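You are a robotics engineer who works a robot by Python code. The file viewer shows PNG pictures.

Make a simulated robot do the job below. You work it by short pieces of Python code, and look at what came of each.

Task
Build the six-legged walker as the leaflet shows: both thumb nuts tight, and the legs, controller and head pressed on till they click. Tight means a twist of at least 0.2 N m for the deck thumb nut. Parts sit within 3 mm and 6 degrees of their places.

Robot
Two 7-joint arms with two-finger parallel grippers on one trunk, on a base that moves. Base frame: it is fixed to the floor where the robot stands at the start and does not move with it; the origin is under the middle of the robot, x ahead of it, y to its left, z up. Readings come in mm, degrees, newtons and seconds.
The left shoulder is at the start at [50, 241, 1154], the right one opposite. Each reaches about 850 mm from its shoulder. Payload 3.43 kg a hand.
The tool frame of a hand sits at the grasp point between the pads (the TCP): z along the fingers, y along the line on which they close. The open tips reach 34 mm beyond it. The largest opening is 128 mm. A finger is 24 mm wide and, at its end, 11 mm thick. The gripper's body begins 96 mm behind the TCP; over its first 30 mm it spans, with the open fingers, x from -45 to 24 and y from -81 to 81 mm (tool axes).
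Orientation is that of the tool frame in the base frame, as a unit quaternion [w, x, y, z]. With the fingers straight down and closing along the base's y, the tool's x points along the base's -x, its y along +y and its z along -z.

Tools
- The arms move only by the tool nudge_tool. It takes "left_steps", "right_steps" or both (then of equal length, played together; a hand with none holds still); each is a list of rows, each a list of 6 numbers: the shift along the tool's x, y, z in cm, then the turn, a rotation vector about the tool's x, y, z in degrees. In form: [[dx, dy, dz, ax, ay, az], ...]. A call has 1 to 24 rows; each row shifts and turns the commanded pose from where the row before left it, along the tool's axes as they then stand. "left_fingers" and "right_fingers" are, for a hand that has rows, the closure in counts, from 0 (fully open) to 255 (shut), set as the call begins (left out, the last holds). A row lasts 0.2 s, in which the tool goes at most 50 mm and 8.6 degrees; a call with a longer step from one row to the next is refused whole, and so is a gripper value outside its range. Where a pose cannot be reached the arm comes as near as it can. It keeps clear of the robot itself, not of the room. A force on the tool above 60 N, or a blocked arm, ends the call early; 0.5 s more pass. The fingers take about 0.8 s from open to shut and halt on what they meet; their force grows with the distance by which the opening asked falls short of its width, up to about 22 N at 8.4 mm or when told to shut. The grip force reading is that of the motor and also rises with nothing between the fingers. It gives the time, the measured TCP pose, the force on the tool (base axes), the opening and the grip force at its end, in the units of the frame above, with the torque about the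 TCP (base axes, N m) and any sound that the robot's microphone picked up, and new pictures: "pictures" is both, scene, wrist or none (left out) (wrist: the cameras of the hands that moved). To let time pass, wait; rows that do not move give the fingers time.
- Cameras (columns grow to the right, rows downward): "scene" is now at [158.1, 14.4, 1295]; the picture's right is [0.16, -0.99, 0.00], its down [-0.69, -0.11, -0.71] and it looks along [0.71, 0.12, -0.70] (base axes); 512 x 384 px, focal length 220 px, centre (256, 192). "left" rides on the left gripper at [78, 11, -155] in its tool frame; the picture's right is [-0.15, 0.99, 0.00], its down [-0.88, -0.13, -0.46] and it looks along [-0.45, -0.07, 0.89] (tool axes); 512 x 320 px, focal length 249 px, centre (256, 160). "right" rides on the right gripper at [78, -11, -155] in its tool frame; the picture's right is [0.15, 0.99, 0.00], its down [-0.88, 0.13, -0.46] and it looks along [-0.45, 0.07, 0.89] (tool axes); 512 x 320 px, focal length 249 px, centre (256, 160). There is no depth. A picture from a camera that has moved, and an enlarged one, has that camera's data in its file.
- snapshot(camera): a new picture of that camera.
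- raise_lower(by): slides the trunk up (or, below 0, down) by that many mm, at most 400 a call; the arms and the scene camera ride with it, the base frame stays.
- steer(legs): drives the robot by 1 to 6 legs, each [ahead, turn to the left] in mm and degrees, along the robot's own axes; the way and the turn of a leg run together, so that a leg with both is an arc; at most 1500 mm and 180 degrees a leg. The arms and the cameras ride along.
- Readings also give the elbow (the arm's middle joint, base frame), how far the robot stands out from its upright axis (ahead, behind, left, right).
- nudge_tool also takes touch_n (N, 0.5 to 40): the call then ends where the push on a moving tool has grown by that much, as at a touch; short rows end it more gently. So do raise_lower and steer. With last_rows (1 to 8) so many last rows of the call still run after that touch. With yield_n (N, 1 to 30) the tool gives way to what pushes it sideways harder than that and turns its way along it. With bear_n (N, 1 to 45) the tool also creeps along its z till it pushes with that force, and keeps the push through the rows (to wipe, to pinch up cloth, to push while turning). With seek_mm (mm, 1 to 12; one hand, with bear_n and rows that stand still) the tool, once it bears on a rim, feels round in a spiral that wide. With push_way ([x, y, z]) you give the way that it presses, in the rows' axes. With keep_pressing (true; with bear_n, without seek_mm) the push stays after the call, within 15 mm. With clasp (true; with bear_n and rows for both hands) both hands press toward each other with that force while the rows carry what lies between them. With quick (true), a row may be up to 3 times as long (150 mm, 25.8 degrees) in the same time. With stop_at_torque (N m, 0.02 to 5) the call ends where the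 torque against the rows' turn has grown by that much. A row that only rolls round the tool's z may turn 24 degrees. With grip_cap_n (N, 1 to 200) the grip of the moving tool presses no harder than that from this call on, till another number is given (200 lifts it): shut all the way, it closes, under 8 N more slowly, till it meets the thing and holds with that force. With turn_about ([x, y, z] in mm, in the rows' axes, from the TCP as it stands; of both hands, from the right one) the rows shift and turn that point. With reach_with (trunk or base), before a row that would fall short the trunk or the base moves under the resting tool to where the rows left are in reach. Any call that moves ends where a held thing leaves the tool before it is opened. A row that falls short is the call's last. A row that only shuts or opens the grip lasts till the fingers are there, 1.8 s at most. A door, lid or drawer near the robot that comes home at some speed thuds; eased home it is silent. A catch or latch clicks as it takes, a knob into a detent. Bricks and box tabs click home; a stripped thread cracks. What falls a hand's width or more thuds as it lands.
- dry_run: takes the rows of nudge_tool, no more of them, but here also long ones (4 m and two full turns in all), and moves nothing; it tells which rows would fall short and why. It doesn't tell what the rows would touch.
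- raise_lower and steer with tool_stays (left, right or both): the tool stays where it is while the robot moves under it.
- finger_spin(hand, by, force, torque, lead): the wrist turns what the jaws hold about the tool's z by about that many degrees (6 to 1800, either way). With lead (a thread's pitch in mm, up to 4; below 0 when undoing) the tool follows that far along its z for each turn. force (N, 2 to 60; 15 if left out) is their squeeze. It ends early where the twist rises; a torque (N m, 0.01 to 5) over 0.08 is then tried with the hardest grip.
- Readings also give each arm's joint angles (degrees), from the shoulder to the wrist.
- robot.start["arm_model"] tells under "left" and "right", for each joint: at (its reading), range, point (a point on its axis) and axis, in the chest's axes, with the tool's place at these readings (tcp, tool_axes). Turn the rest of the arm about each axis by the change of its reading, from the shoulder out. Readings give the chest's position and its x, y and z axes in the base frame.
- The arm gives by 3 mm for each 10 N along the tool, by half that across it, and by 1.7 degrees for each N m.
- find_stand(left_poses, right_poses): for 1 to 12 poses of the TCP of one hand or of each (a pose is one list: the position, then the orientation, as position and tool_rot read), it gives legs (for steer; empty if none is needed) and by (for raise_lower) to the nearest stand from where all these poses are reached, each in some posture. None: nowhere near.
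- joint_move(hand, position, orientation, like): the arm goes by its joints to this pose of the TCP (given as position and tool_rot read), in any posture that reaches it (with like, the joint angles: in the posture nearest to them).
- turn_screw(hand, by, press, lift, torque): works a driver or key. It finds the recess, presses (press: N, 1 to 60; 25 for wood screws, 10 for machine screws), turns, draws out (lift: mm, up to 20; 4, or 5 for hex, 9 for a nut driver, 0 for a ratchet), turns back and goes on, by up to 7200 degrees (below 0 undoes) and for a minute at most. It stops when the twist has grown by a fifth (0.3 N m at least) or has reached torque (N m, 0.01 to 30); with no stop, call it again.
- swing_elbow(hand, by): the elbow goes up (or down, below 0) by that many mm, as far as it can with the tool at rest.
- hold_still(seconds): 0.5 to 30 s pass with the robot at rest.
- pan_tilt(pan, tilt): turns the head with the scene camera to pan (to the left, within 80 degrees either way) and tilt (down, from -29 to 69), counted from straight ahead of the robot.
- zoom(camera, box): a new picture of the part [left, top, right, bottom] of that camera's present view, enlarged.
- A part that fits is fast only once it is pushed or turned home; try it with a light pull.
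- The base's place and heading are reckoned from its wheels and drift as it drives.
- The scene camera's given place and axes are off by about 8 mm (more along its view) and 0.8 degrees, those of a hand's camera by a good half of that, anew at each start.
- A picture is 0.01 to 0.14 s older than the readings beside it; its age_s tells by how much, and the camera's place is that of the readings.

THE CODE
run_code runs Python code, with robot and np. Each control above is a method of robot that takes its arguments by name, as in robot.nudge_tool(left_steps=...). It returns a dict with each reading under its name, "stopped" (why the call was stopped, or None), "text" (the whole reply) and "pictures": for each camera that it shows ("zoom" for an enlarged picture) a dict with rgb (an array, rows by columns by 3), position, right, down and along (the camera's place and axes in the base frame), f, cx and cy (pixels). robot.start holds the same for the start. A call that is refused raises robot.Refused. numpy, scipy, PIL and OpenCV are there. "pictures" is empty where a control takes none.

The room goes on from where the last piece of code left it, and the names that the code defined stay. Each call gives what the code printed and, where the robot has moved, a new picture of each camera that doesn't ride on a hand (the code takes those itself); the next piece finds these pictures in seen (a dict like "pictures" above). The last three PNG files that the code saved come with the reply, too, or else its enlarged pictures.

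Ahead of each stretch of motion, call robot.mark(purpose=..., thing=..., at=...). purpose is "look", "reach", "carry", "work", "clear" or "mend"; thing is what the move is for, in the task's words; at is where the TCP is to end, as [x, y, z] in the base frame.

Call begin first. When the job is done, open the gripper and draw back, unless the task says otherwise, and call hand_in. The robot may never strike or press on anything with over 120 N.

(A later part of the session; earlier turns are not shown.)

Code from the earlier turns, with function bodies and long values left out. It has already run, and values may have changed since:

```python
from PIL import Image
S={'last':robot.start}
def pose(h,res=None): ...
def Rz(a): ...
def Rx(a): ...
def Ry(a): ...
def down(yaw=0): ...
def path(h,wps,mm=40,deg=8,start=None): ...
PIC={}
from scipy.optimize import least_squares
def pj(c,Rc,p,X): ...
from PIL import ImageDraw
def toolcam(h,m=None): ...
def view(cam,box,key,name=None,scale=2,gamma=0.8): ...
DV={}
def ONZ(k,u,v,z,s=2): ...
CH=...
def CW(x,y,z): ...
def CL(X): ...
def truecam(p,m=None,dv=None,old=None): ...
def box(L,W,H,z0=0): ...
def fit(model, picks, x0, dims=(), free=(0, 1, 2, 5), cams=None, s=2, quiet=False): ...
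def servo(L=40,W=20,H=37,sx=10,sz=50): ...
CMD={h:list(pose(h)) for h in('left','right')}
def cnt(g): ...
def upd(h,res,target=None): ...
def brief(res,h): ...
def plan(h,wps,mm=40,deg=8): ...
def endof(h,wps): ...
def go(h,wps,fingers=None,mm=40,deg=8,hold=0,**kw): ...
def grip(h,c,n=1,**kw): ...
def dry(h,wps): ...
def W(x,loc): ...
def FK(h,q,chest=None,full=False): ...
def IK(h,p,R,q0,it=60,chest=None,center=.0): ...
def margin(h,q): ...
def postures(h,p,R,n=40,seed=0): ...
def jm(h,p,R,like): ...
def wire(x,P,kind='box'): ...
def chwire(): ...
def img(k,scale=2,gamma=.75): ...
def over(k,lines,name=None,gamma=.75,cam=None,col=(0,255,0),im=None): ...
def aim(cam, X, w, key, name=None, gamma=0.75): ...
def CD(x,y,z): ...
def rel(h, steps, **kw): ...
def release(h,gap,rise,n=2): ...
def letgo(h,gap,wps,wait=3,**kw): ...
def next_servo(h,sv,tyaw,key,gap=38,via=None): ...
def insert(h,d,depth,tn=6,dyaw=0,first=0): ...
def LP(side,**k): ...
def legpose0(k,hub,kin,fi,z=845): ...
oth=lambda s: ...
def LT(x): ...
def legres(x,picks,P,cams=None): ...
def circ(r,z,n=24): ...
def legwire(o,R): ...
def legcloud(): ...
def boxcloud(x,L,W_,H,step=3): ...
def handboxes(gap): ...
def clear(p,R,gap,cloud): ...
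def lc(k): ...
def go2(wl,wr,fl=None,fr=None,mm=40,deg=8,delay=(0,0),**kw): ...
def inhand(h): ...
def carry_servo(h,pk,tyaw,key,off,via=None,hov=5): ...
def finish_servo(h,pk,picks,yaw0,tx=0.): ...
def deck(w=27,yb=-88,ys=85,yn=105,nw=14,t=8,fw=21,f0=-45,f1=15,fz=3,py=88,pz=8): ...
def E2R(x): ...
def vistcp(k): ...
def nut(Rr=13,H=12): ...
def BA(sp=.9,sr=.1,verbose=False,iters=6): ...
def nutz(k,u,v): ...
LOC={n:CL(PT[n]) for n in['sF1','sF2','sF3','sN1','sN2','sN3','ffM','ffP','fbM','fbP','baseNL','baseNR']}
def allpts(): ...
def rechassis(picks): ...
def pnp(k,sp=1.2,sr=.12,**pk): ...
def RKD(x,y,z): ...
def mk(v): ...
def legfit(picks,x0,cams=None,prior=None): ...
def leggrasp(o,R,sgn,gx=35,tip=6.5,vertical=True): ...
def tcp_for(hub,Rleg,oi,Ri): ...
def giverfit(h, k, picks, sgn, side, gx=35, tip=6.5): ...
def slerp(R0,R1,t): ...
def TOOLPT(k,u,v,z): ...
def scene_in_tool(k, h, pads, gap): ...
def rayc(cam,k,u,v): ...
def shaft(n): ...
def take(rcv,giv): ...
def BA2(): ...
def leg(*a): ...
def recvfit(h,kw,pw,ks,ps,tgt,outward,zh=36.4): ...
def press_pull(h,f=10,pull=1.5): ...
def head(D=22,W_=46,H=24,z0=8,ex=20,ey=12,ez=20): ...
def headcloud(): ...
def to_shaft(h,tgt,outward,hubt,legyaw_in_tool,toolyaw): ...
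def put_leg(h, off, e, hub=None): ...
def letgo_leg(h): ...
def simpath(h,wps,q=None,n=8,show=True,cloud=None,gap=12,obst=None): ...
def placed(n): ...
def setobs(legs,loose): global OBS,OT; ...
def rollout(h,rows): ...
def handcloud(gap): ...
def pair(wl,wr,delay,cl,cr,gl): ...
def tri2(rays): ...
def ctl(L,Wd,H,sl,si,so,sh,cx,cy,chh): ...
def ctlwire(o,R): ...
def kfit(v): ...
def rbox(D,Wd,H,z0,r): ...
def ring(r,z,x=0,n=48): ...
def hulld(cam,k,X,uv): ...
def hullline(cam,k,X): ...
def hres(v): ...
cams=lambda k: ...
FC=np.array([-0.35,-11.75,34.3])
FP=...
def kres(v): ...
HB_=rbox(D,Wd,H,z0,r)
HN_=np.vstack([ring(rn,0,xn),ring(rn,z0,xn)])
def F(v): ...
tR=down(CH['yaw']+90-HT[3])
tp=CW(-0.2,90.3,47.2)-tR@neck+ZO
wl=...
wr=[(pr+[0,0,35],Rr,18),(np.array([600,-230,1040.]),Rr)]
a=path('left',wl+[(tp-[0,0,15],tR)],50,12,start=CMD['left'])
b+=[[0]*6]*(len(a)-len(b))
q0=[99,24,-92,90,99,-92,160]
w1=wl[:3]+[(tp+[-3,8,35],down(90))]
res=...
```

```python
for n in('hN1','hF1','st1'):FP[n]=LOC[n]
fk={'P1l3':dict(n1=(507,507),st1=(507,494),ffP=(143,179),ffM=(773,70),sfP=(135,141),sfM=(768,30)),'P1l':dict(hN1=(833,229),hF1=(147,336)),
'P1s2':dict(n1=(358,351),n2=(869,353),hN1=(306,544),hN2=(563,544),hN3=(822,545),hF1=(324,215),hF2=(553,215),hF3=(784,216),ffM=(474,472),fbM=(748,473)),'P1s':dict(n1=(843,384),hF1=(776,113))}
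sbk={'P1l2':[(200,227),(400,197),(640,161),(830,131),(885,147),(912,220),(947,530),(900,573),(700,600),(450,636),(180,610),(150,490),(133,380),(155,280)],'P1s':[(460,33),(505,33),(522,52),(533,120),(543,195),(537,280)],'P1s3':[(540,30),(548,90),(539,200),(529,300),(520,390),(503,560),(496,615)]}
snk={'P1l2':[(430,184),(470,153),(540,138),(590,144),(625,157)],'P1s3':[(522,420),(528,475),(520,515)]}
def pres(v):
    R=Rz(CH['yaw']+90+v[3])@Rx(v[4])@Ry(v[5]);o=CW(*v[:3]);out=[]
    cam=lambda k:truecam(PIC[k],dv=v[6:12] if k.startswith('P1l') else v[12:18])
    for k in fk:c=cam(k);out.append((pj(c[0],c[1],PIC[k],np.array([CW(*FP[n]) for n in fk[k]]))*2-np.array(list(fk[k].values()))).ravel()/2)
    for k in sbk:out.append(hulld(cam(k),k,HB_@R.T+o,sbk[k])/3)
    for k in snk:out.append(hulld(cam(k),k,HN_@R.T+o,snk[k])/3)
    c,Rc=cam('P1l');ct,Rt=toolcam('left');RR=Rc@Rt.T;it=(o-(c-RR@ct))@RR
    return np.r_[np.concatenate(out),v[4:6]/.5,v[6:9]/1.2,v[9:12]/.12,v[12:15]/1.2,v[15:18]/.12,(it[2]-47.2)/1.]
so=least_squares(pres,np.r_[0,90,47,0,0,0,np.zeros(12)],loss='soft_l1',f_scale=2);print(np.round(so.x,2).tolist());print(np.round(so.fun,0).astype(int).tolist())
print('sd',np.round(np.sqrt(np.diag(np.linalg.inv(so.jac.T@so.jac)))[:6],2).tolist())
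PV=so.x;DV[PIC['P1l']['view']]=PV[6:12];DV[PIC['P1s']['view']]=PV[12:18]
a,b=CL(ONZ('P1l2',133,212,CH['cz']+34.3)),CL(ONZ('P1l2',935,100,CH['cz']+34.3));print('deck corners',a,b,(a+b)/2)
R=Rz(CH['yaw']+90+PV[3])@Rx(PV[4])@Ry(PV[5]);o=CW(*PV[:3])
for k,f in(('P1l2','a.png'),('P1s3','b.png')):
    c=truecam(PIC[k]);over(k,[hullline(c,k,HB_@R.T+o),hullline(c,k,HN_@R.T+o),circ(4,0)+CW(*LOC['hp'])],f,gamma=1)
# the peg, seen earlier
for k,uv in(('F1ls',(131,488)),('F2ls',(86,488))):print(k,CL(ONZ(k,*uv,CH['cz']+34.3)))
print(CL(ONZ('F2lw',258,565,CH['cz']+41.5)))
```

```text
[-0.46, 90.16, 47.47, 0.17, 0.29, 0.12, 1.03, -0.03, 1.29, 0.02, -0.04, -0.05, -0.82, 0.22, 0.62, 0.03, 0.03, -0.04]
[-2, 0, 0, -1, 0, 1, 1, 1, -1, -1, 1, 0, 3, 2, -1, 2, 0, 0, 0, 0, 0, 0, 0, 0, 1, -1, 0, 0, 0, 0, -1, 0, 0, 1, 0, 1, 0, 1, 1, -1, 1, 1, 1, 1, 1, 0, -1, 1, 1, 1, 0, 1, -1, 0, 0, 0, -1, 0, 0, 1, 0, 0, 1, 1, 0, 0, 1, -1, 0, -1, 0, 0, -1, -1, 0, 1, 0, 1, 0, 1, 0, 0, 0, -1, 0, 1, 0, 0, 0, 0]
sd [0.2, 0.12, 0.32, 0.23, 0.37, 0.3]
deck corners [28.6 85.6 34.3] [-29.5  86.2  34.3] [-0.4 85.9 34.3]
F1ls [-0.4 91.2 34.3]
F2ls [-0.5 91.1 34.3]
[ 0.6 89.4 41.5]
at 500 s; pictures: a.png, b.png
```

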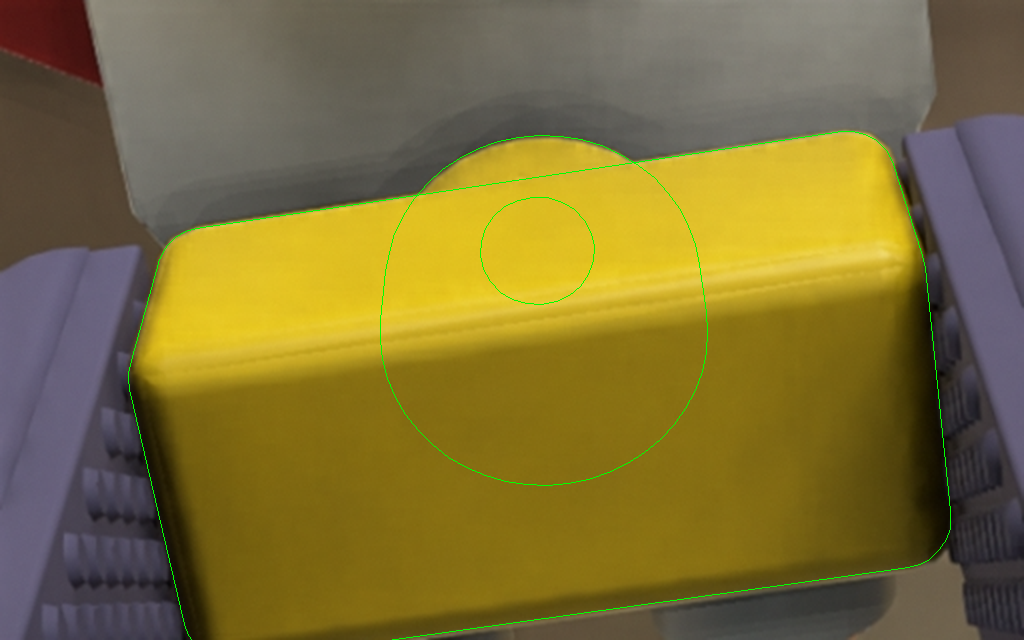

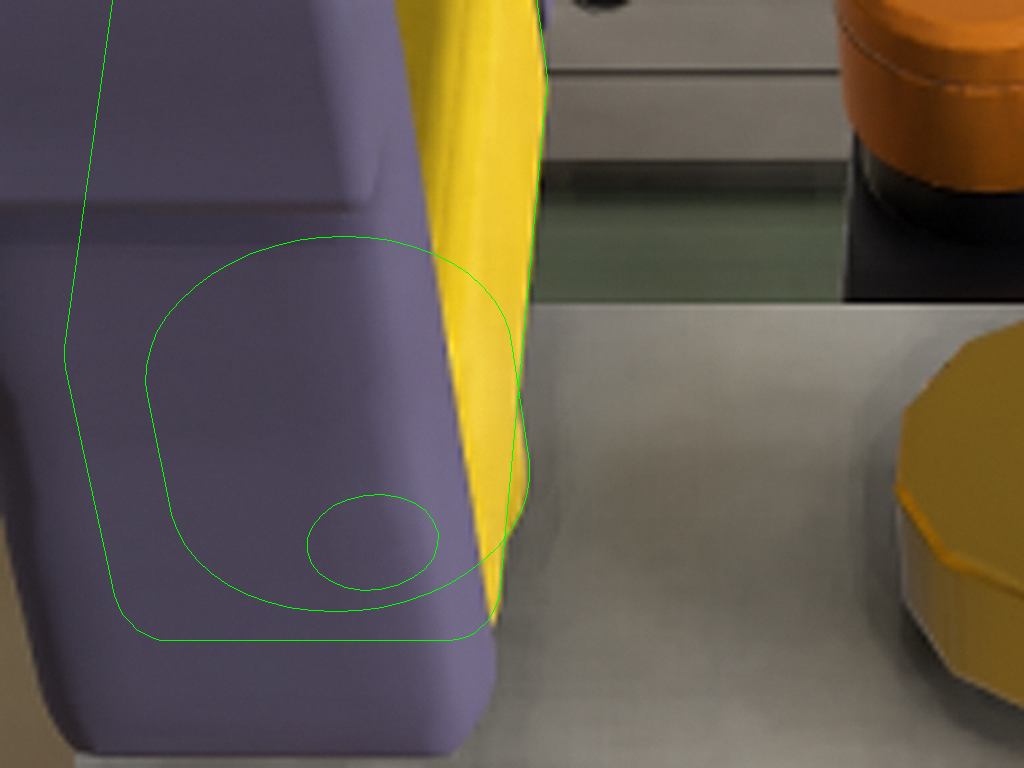

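```python
d=CD(.15,-.1,0)
robot.mark(purpose='work',thing='head',at=(CMD['left'][0]+d-[0,0,13]).tolist())
res=insert('left',d,17,tn=5,dyaw=-.1,first=3)
view('left',[166,40,346,152.5],'P2l','a.png',gamma=.8)
aim('scene',CW(0,82,50),60,'P2s','b.png')
```

```text
left t 501.1 p [667.6  97.7 979.5] yaw 94.1 z [-0.003, -0.0, -1.0] F [1.4, 1.0, -1.3] T [-0.02, 0.0, 0.0] gap 47.2 gf 22.5 STOP stopped in row 4 (left hand): the force on the tool changed by as much as was asked; the commanded pose now lies on the row's line, as far along as the tool got
   q [107.6, 26.3, -101.6, 94.0, 105.6, -85.5, 159.4] cz 1149.8 ["left joints allow a turn about the tool's z of: [330.0, -10.0]", "stopped in row 4 (left hand): the force on the tool changed by as much as was asked; the commanded pose now lies on the row's line, as far along as the tool got"]
moved [ 0.8  0.3 -6.5] local [ 0.9 91.  86.6]
at 501 s; pictures: scene, a.png, b.png
```

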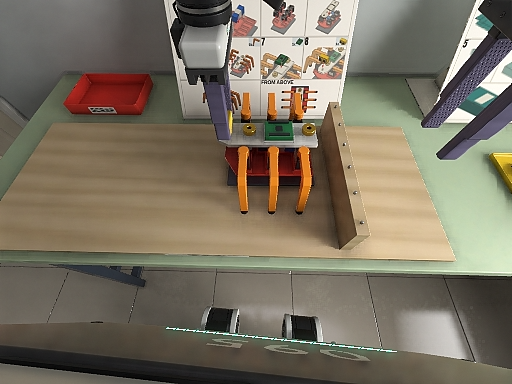

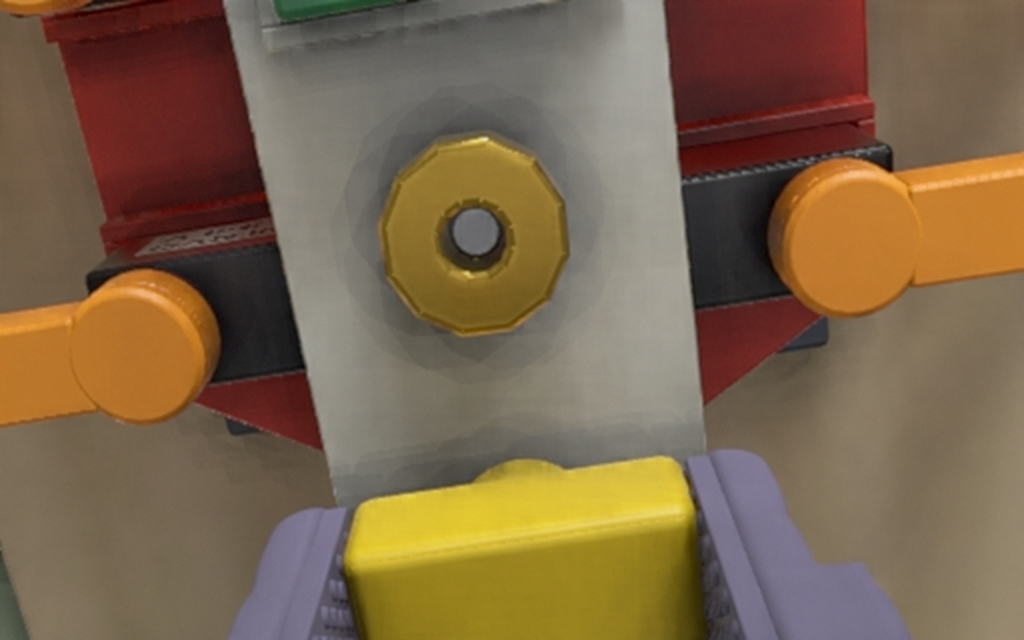

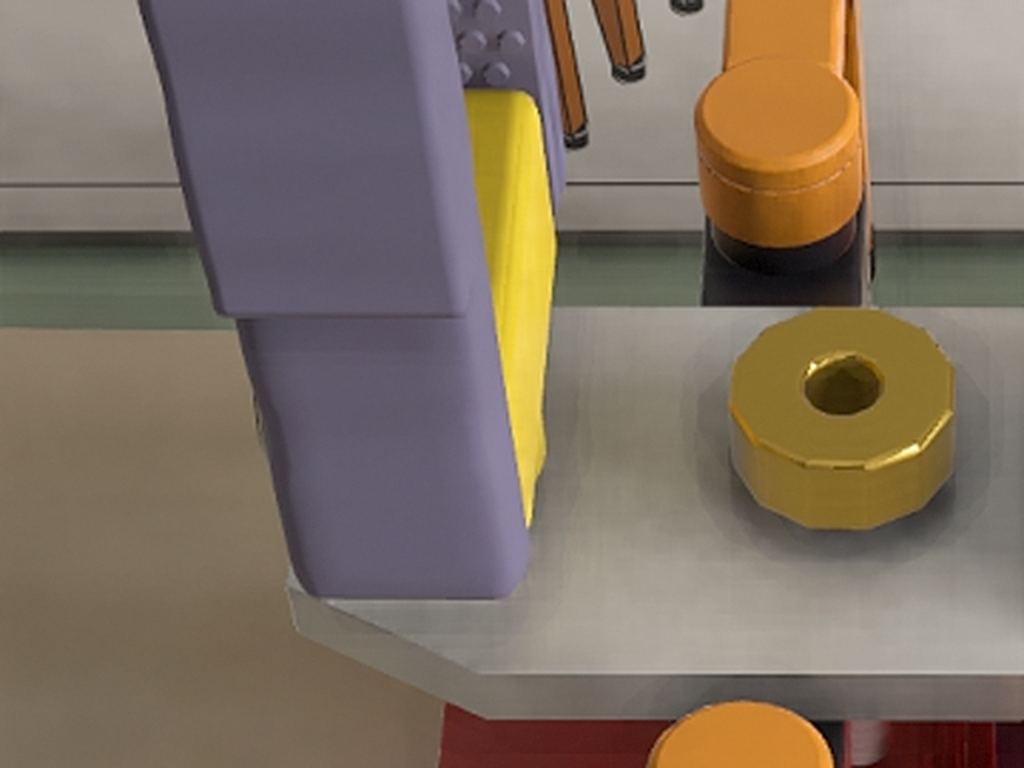

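```python
def crop(k,box,name,z=6,lines=(),gamma=.8):
    l,t,r_,b=box;im=Image.fromarray(np.clip(255*(PIC[k]['rgb']/255.)**gamma,0,255).astype(np.uint8)).resize((int((r_-l)*z),int((b-t)*z)),Image.BICUBIC,box=(l/2,t/2,r_/2,b/2));d=ImageDraw.Draw(im);c,Rc=truecam(PIC[k])
    for L in lines:d.line([tuple(a) for a in (pj(c,Rc,PIC[k],np.array(L))*2-[l,t])*z],fill=(0,255,0))
    if name:im.save(name)
    return im
pegw=[circ(4,z)+CW(-.2,90.3,0) for z in(34.3,41)]+[circ(r,0)+CW(*LOC['n1']) for r in(4,12.5)]
crop('F1ls',(80,370,420,530),'a.png',3,pegw)
ims=[crop('F1ls',(90,435,170,515),None,6,pegw),crop('F2lw',(220,525,300,605),None,6,pegw)]
im=Image.new('RGB',(960,480));im.paste(ims[0],(0,0));im.paste(ims[1],(480,0));im.save('b.png')
view('left',[216,110,296,160],'P2l2');view('left',[200,30,300,92.5],'P2l3','c.png',gamma=1.);aim('scene',CW(0,80,55),32,'P2s3')
```

```text
at 501 s; pictures: a.png, b.png, c.png
```

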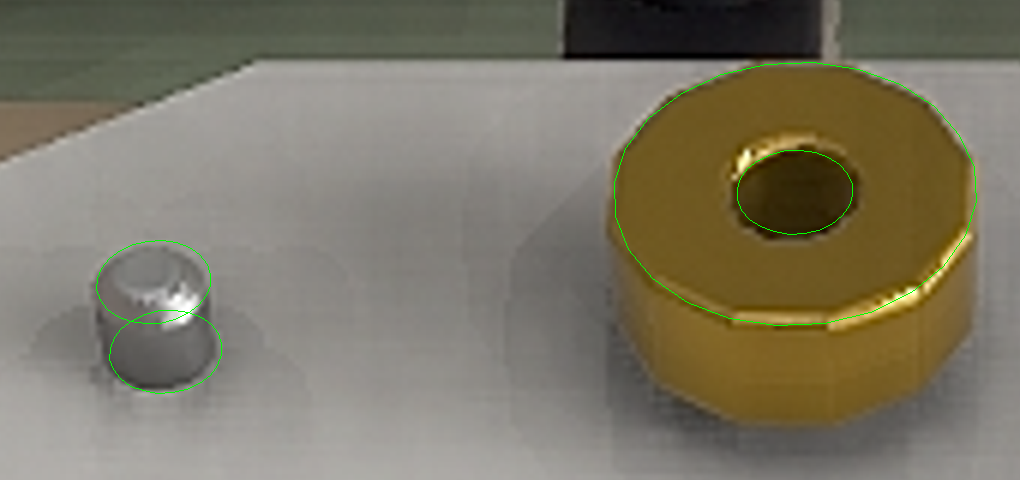

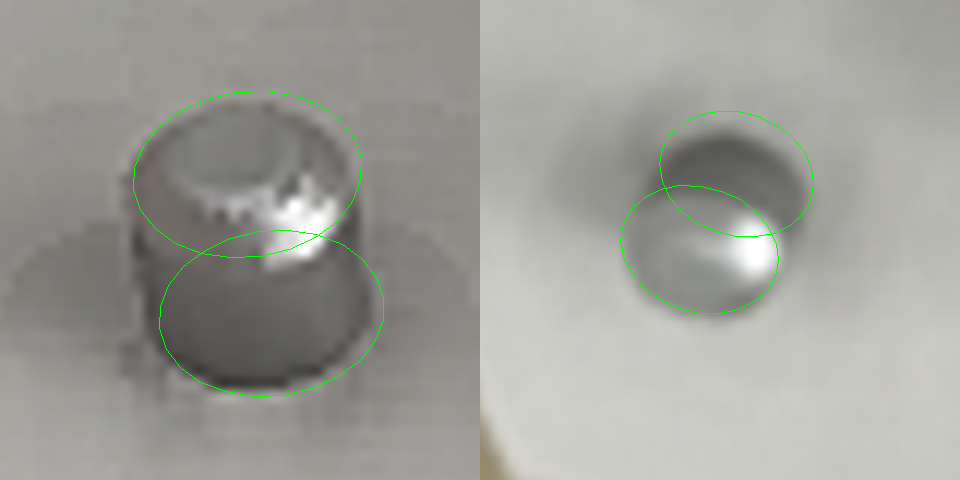

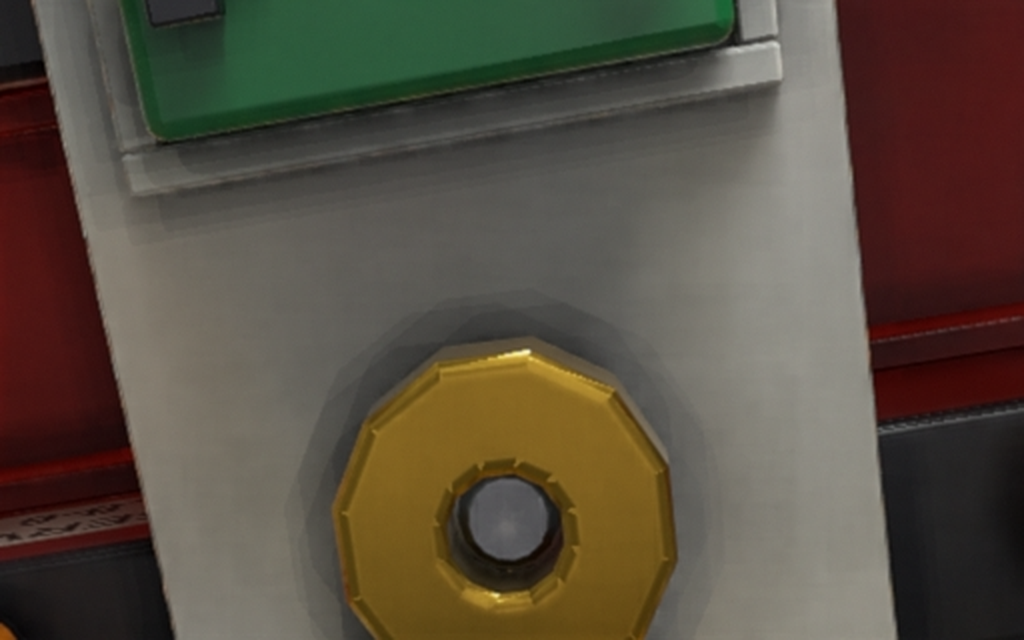

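```python
fk={'P2l3':dict(n1=(507,534),st1=(507,518),ffP=(131,196),ffM=(781,82),sfP=(122,155),sfM=(777,41)),'P2l':dict(hN1=(846,245),hF1=(137,354)),'P2s':dict(n1=(843,384),hF1=(776,112))}
sbk={'P2l2':sbk['P1l2'] if 'P1l2' in sbk else sbk['P2l2'],'P2s':[(475,90),(518,91),(535,108),(546,175),(556,245),(550,330),(535,500)]}
snk={'P2l2':snk['P1l2'] if 'P1l2' in snk else snk['P2l2']}
def pres(v,pre='P2l'):
    R=Rz(CH['yaw']+90+v[3])@Rx(v[4])@Ry(v[5]);o=CW(*v[:3]);out=[]
    cam=lambda k:truecam(PIC[k],dv=v[6:12] if k.startswith(pre) else v[12:18])
    for k in fk:c=cam(k);out.append((pj(c[0],c[1],PIC[k],np.array([CW(*FP[n]) for n in fk[k]]))*2-np.array(list(fk[k].values()))).ravel()/2)
    for k in sbk:out.append(hulld(cam(k),k,HB_@R.T+o,sbk[k])/3)
    for k in snk:out.append(hulld(cam(k),k,HN_@R.T+o,snk[k])/3)
    c,Rc=cam(pre);ct,Rt=toolcam('left');RR=Rc@Rt.T;it=(o-(c-RR@ct))@RR
    return np.r_[np.concatenate(out),v[4:6]/.5,v[6:9]/1.2,v[9:12]/.12,(v[12:15]-PV[12:15])/.4,(v[15:18]-PV[15:18])/.03,(it[2]-47.2)/1.]
so=least_squares(pres,np.r_[0,90,41,0,0,0,np.zeros(6),PV[12:]],loss='soft_l1',f_scale=2);print(np.round(so.x,2).tolist());print(np.round(so.fun,0).astype(int).tolist())
PV2=so.x
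Image.fromarray(np.hstack([PIC['P1s3']['rgb'][:,150:400],PIC['P2s3']['rgb'][:,150:400]])).resize((1000,768),Image.LANCZOS).save('a.png')
print(S['last']['text'])
```

```text
[-0.44, 89.47, 39.94, 0.17, 0.36, 0.31, -0.55, 0.93, 1.65, 0.04, 0.02, -0.07, -0.85, 0.2, 0.69, 0.03, 0.03, -0.05]
[-2, 0, 0, -1, 0, 1, 1, 2, 0, -1, 1, 0, 2, 1, -1, 2, 0, 1, 1, 0, 1, 1, 1, 1, 1, 0, -1, 1, 1, 1, 0, 1, -1, 0, 0, 0, -1, 0, 0, 1, 1, -1, 0, -1, 0, 0, 1, 1, 0, 1, 1, 0, 0, -1, 0, 0, 0, 0, 0, 0, 0]
clock: 501.1
left_position: [667.6, 97.7, 979.5]
left_tool_rot: [0.001, 0.732, -0.682, -0.001]
left_ft_force: [1.4, 1.0, -1.3]
left_wrist_torque: [-0.02, 0.0, 0.0]
left_finger_gap: 47.2
left_gripper_force: 22.5
left_joint angles: [107.6, 26.3, -101.6, 94.0, 105.6, -85.5, 159.4]
left_elbow: [528.9, 362.3, 1235.3]
right_position: [599.9, -228.0, 1041.4]
right_tool_rot: [-0.001, 0.679, 0.734, -0.001]
right_ft_force: [0.4, 0.9, -0.1]
right_wrist_torque: [-0.02, 0.01, -0.01]
right_finger_gap: 48.0
right_gripper_force: 0.1
right_joint angles: [102.8, 52.7, -81.3, 112.8, -75.0, 104.3, -31.8]
right_elbow: [450.6, -475.9, 1197.9]
left joints allow a turn about the tool's z of: [330.0, -10.0]
trunk travel left (down, up): [-322.0, 79.0]
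robot x, y, heading: [204.4, -0.1, 0.1]
stands out: [533.0, 280.0, 426.0, 540.0]
chest position: [202.5, -0.1, 1149.8]
chest axes: [[1.0, 0.0019, -0.0001], [-0.0019, 1.0, 0.0], [0.0001, 0.0, 1.0]]
head pan, tilt: [5.0, 59.9]
stopped in row 4 (left hand): the force on the tool changed by as much as was asked; the commanded pose now lies on the row's line, as far along as the tool got
at 501 s; pictures: a.png
```

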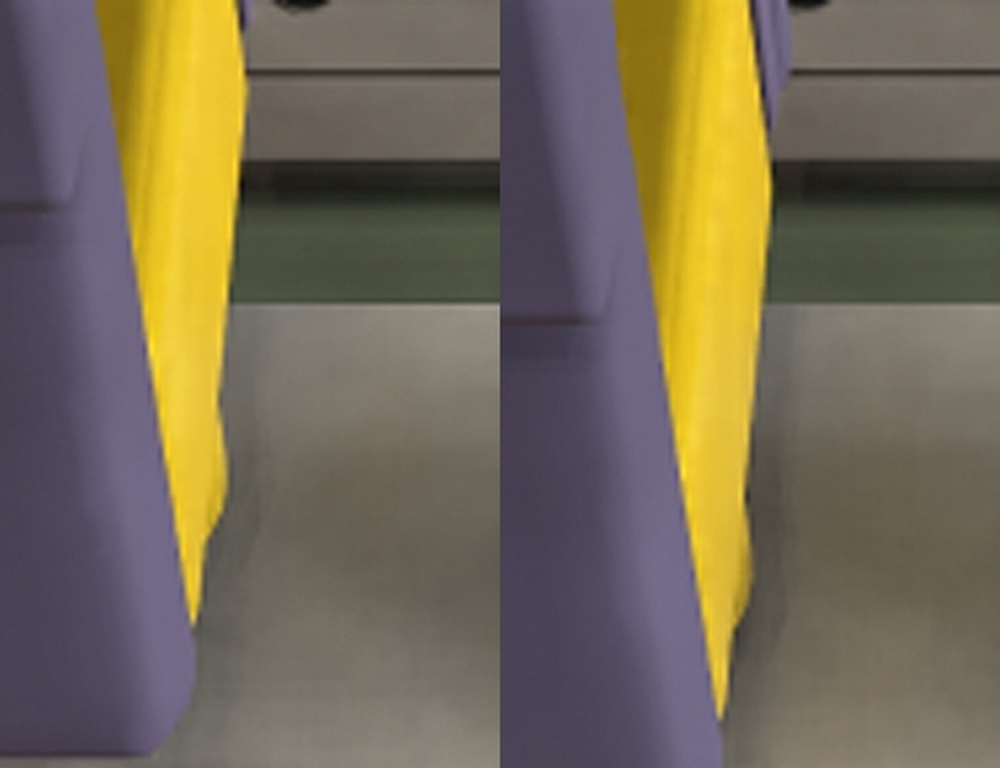

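```python
d=CD(.1,.75,0)
robot.mark(purpose='work',thing='head',at=(CMD['left'][0]+d-[0,0,5.5]).tolist())
print(CMD['left'][0])
p0=CMD['left'][0].copy()
res=go('left',[(p0+d,CMD['left'][1],4),(p0+d-[0,0,10],None,2.5)],touch_n=10)
print('moved',(pose('left')[0]-p0)@Rz(CH['yaw']),'local',CL(pose('left')[0]))
view('left',[166,40,346,152.5],'P3l','a.png',gamma=.8)
aim('scene',CW(0,82,50),60,'P3s','b.png')
```

```text
[667.6  97.7 979.5]
left t 502.7 p [667.8  96.6 977. ] yaw 94.1 z [0.003, -0.008, -1.0] F [0.3, -2.2, -0.1] T [-0.09, -0.02, -0.01] gap 47.2 gf 22.1 STOP stopped in row 5 (left hand): the force on the tool changed by as much as was asked; the commanded pose now lies on the row's line, as far along as the tool got
   q [107.3, 26.9, -101.4, 94.6, 105.2, -85.0, 159.5] cz 1149.7 ["left joints allow a turn about the tool's z of: [330.0, -10.0]", "stopped in row 5 (left hand): the force on the tool changed by as much as was asked; the commanded pose now lies on the row's line, as far along as the tool got"]
moved [ 0.1 -1.1 -2.5] local [ 1.  89.8 84.1]
at 503 s; pictures: scene, a.png, b.png
```

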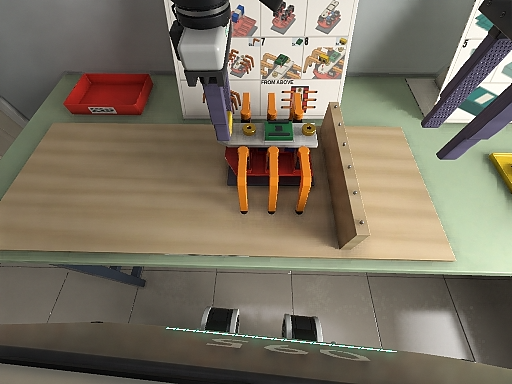

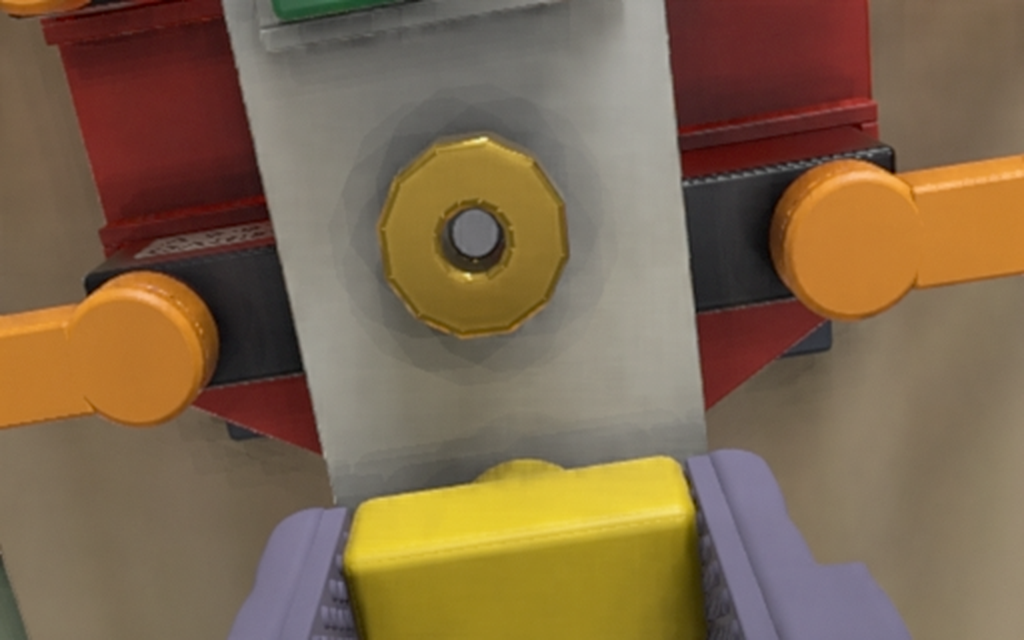

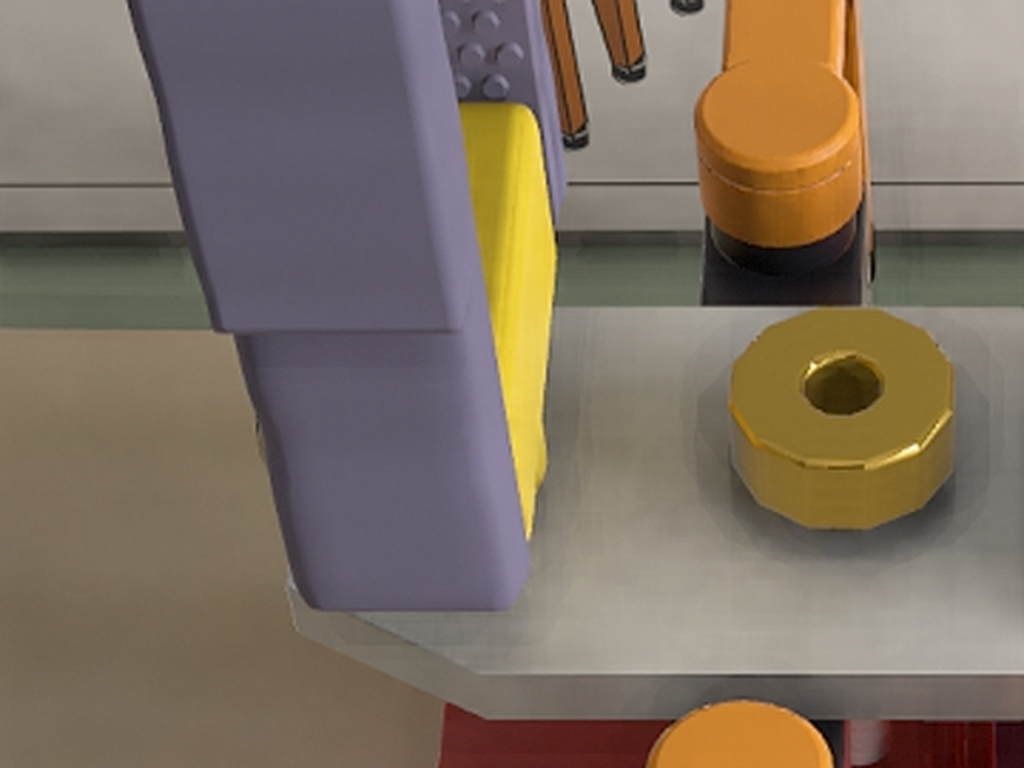

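```python
d=CD(0,-.6,0);p0=CMD['left'][0].copy()
robot.mark(purpose='work',thing='head',at=(p0+d-[0,0,4]).tolist())
res=go('left',[(p0+d-[0,0,1],CMD['left'][1],4),(p0+d-[0,0,11],None,2.5)],touch_n=18)
print('moved',(pose('left')[0]-p0)@Rz(CH['yaw']),'local',CL(pose('left')[0]))
view('left',[166,40,346,152.5],'P4l','a.png',gamma=.8)
aim('scene',CW(0,82,50),60,'P4s','b.png')
```

```text
left t 504.0 p [667.5  97.5 975. ] yaw 94.1 z [0.006, -0.003, -1.0] F [-0.5, -1.1, 15.3] T [-0.03, 0.08, -0.01] gap 47.2 gf 22.2  
   q [106.9, 26.7, -101.5, 94.5, 104.6, -84.9, 159.7] cz 1150.4 ["left joints allow a turn about the tool's z of: [330.0, -10.0]", 'heard: snap']
moved [-0.2  0.9 -2. ] local [ 0.7 90.8 82.1]
at 504 s; pictures: scene, a.png, b.png
```

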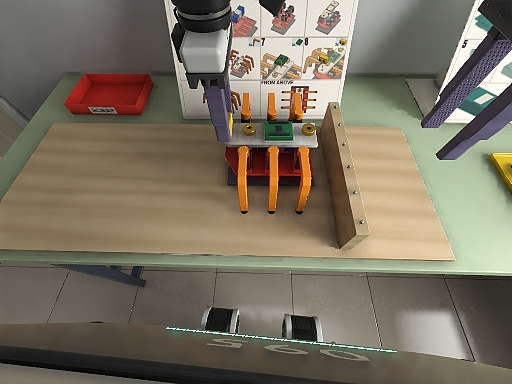

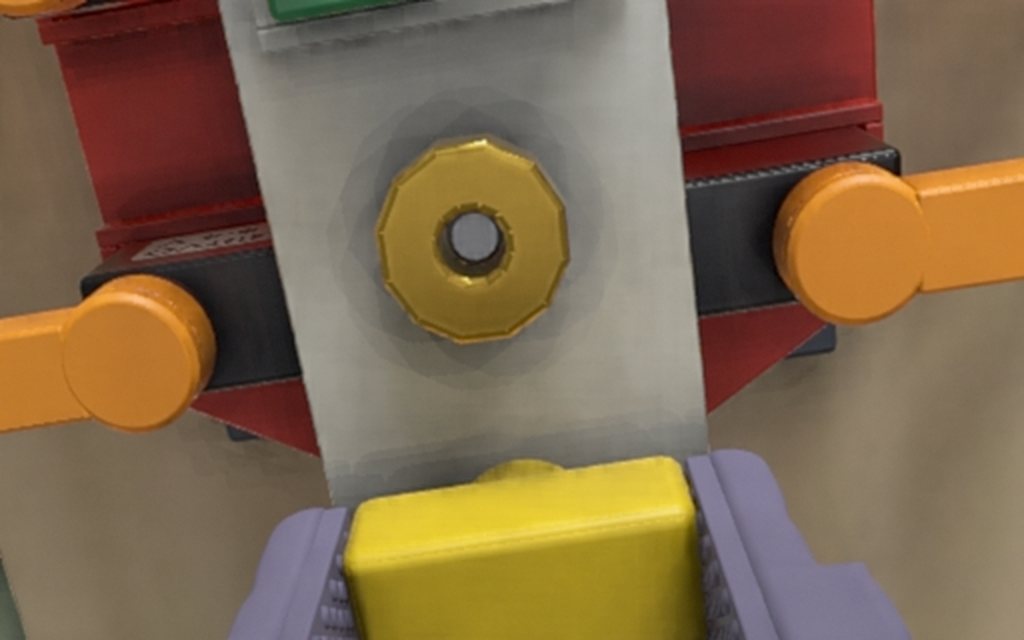

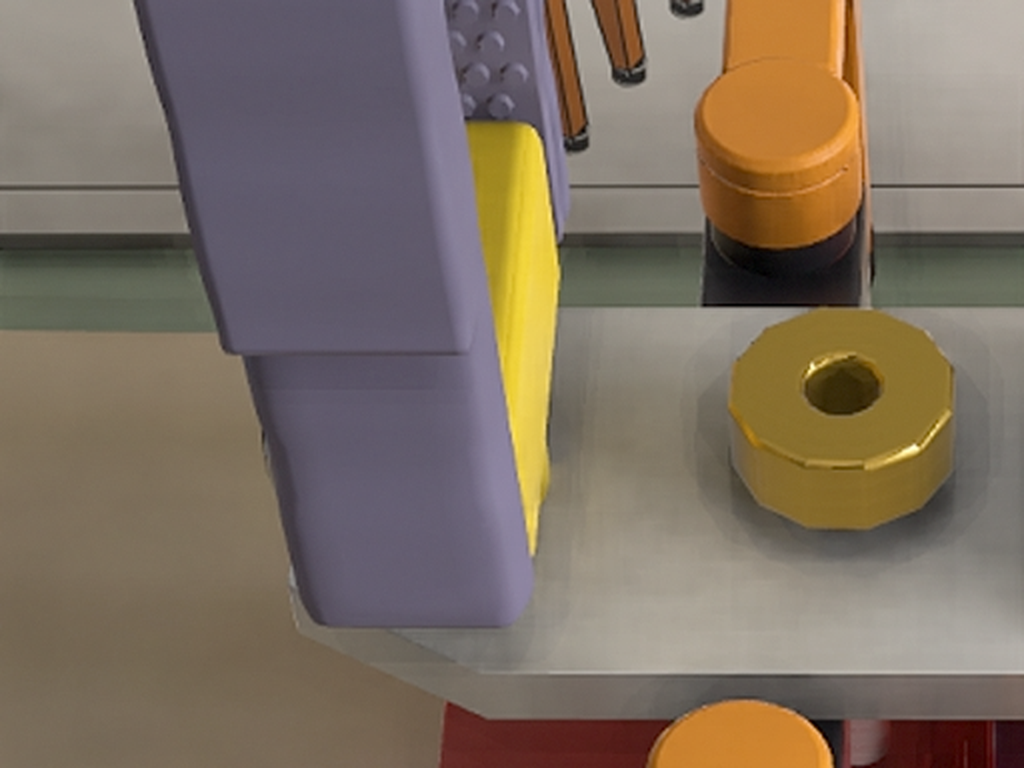

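```python
robot.mark(purpose='clear',thing='head',at=[620,260,1040])
res=robot.nudge_tool(left_steps=[[0,0,-.4,0,0,0],[0]*6,[0]*6],left_fingers=int(cnt(62)));upd('left',res);brief(res,'left')
if res['left_finger_gap']>56:
    p,R=CMD['left']
    res=go('left',[(p+[0,0,45],R,23),(np.array([620,260,1050.]),R)])
aim('scene',CW(0,10,20),150,'END1','a.png')
aim('scene',CW(0,82,50),60,'END2','b.png')
view('left',[0,0,512,320],'END3','c.png')
```

```text
left t 504.8 p [667.8  99.  969.9] yaw 94.1 z [0.006, -0.003, -1.0] F [-0.3, -0.1, 0.4] T [-0.03, 0.0, -0.01] gap 61.6 gf 0.1  
   q [106.7, 26.9, -101.7, 95.0, 104.3, -84.6, 159.9] cz 1150.8 ["left joints allow a turn about the tool's z of: [330.0, -10.0]"]
   err [-0.8 -1.9  1.7] [-0.01, 0.32, 0.08]
left t 506.7 p [ 619.2  258.1 1051.7] yaw 94.1 z [0.0, -0.003, -1.0] F [-0.5, -0.1, -0.2] T [0.03, 0.02, -0.01] gap 61.6 gf 0.0  
   q [117.6, 55.0, -98.9, 107.8, 109.2, -98.1, 146.9] cz 1151.0 ["left joints allow a turn about the tool's z of: [320.0, -20.0]"]
at 507 s; pictures: scene, a.png, b.png, c.png
```

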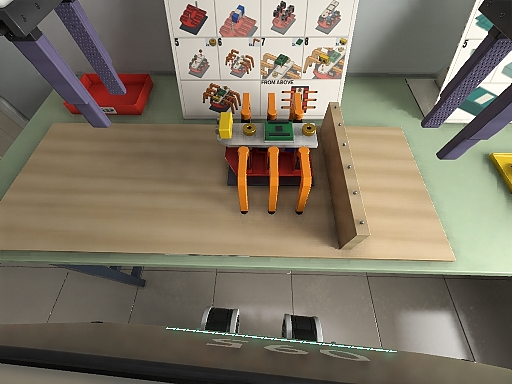

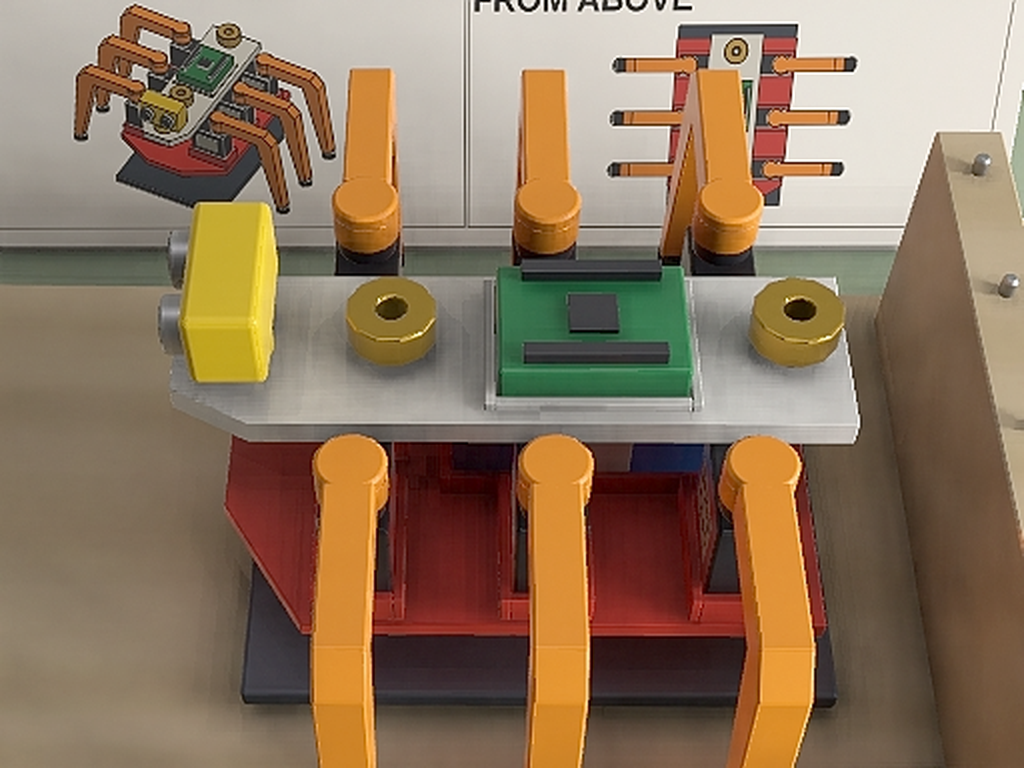

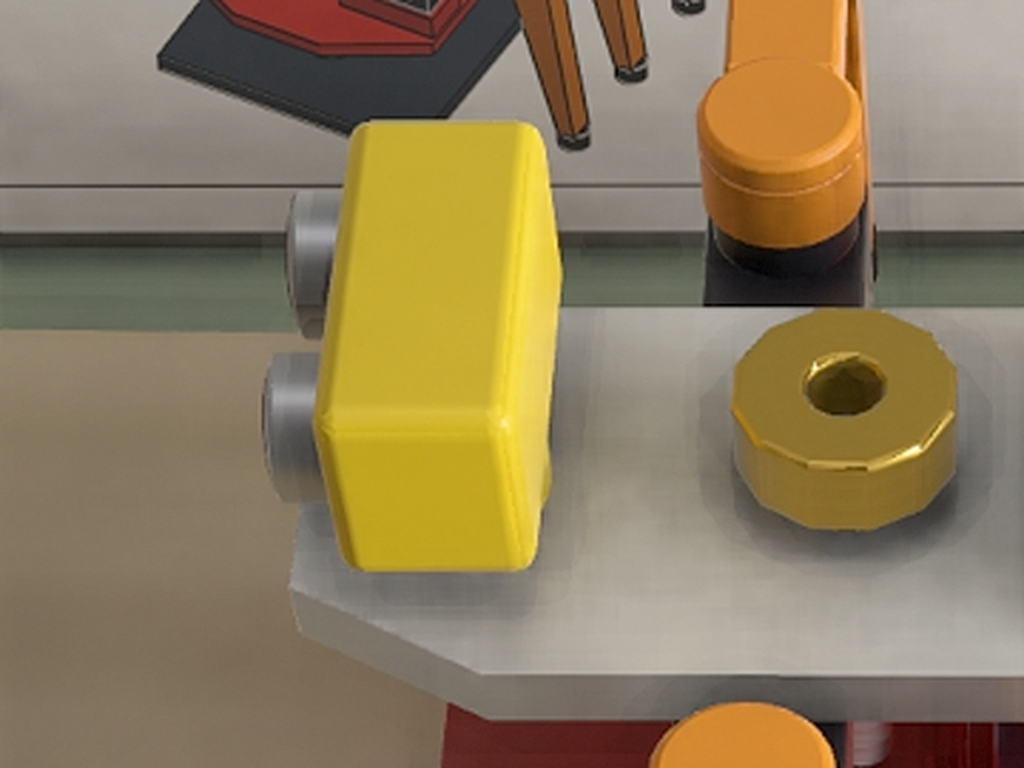

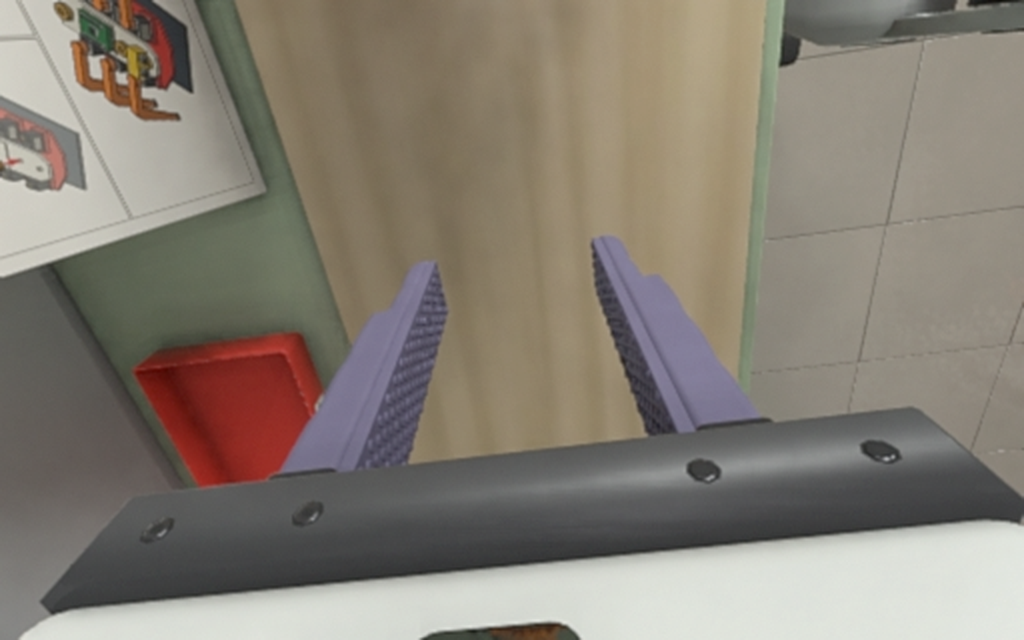

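```python
pnp('END1',n1=(391,307),n2=(799,309),hN1=(350,462),hN2=(556,462),hN3=(763,463),hF1=(364,199),hF2=(548,199),hF3=(732,200),ffM=(485,404),fbM=(704,405))
sb=[(380,121),(500,121),(535,128),(550,190),(562,265),(553,400),(538,550),(520,570),(370,570),(345,560),(328,490),(314,415),(330,280),(350,140)]
c=truecam(PIC['END2'])
so=least_squares(lambda v:np.r_[hulld(c,'END2',HB_@Rz(CH['yaw']+90+v[3]).T+CW(*v[:3]),sb)/3,(v[0]+.3)/.4],[-.3,90,34.3,0]);print('head',np.round(so.x,2).tolist(),so.fun.round().tolist())
L=ctlwire(CW(*FC),Rz(CH['yaw']-90))+[hullline(c,'END1',HB_@Rz(CH['yaw']+90).T+CW(-.3,90,34.3))]
for n in('N1','N2','N3','F1','F2','F3'):L+=legwire(shaft(n)-[0,0,7.2],Rz(CH['yaw']+(0 if n[0]=='F' else 180)))
over('END1',L,'a.png')
view('scene',[196,76,256,121],'END4','b.png')
aim('scene',CW(-40,0,-10),190,'END5','c.png')
```

```text
END1 dv [-0.49, 0.27, 0.12, 0.01, 0.02, 0.0] res [0, 1, 1, 0, -1, -1, -1, 0, 1, -2, 1, -1, 0, 0, 0, 0, -1, 3, 0, 2]
head [-0.48, 89.31, 35.27, 0.41] [1.0, 1.0, 0.0, -0.0, 0.0, 1.0, 0.0, 1.0, 1.0, 1.0, -0.0, 0.0, 0.0, 0.0, -0.0]
at 507 s; pictures: a.png, b.png, c.png
```

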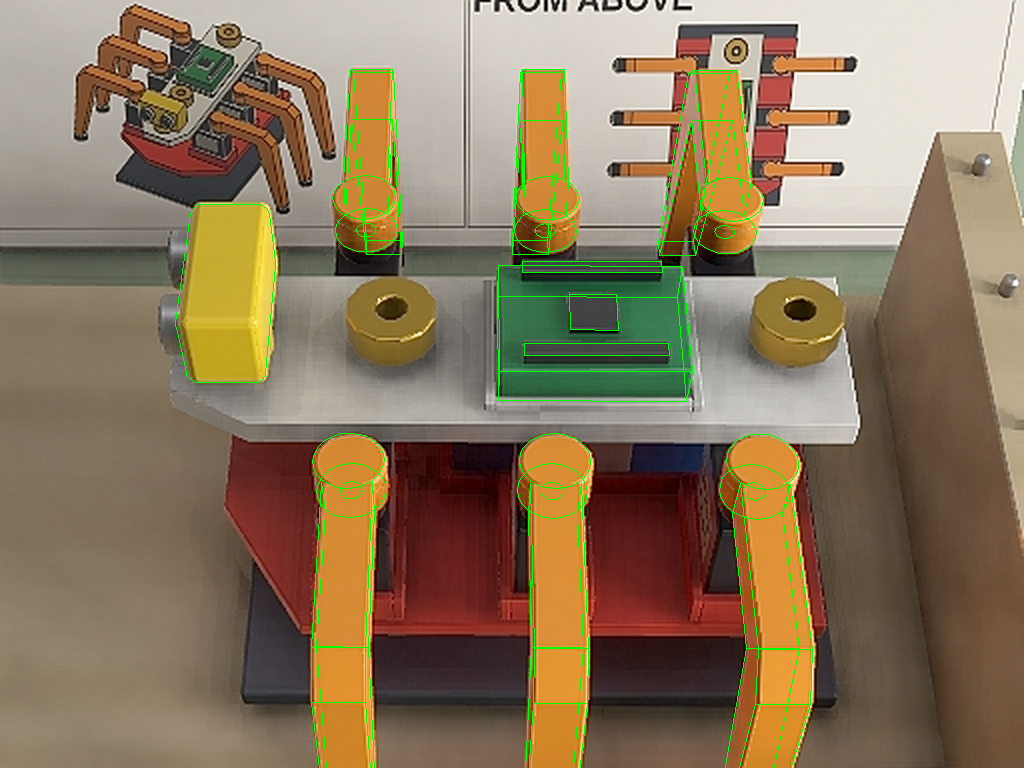

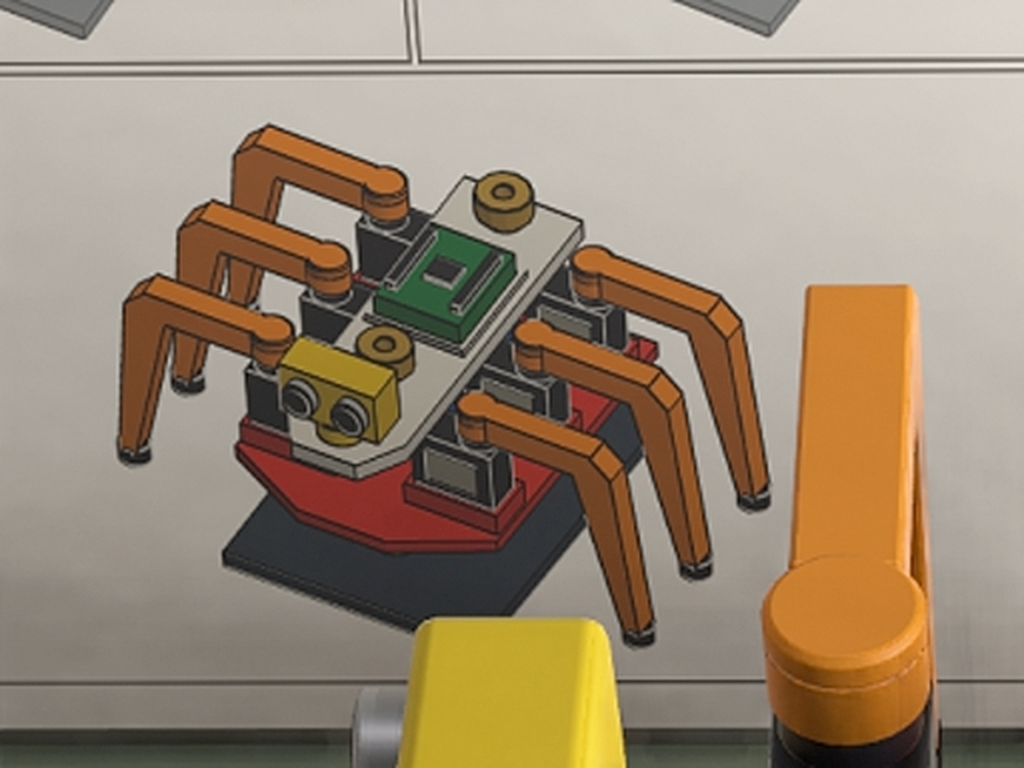

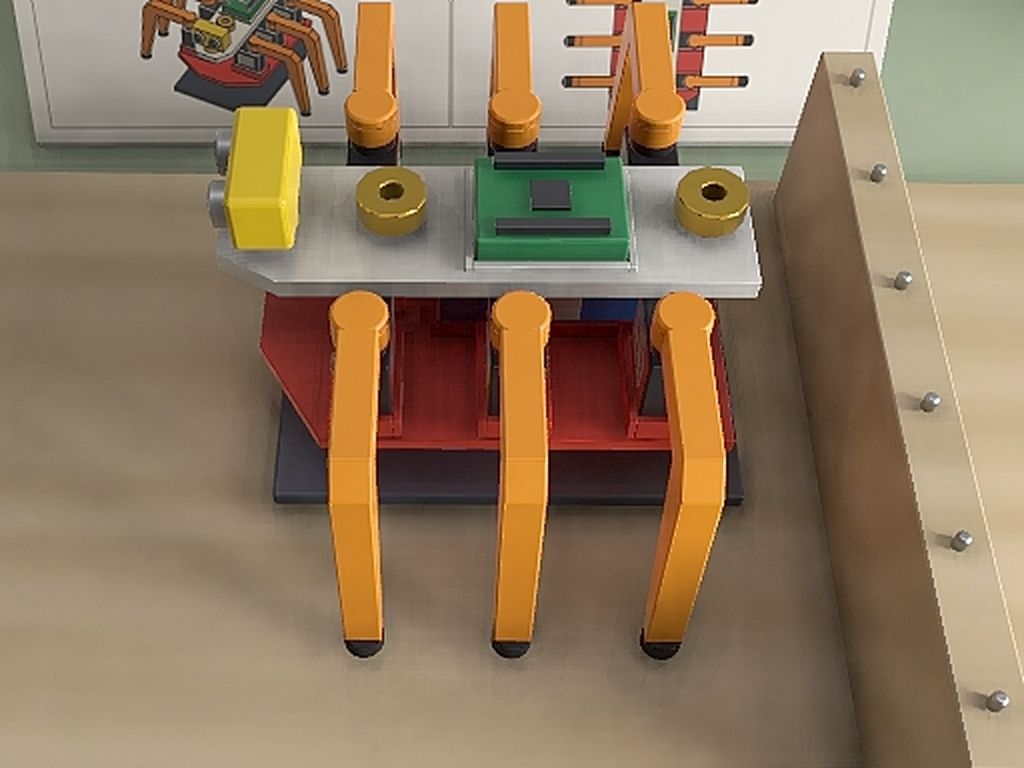

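Request:
hand_in()

```text
Handed in.
```

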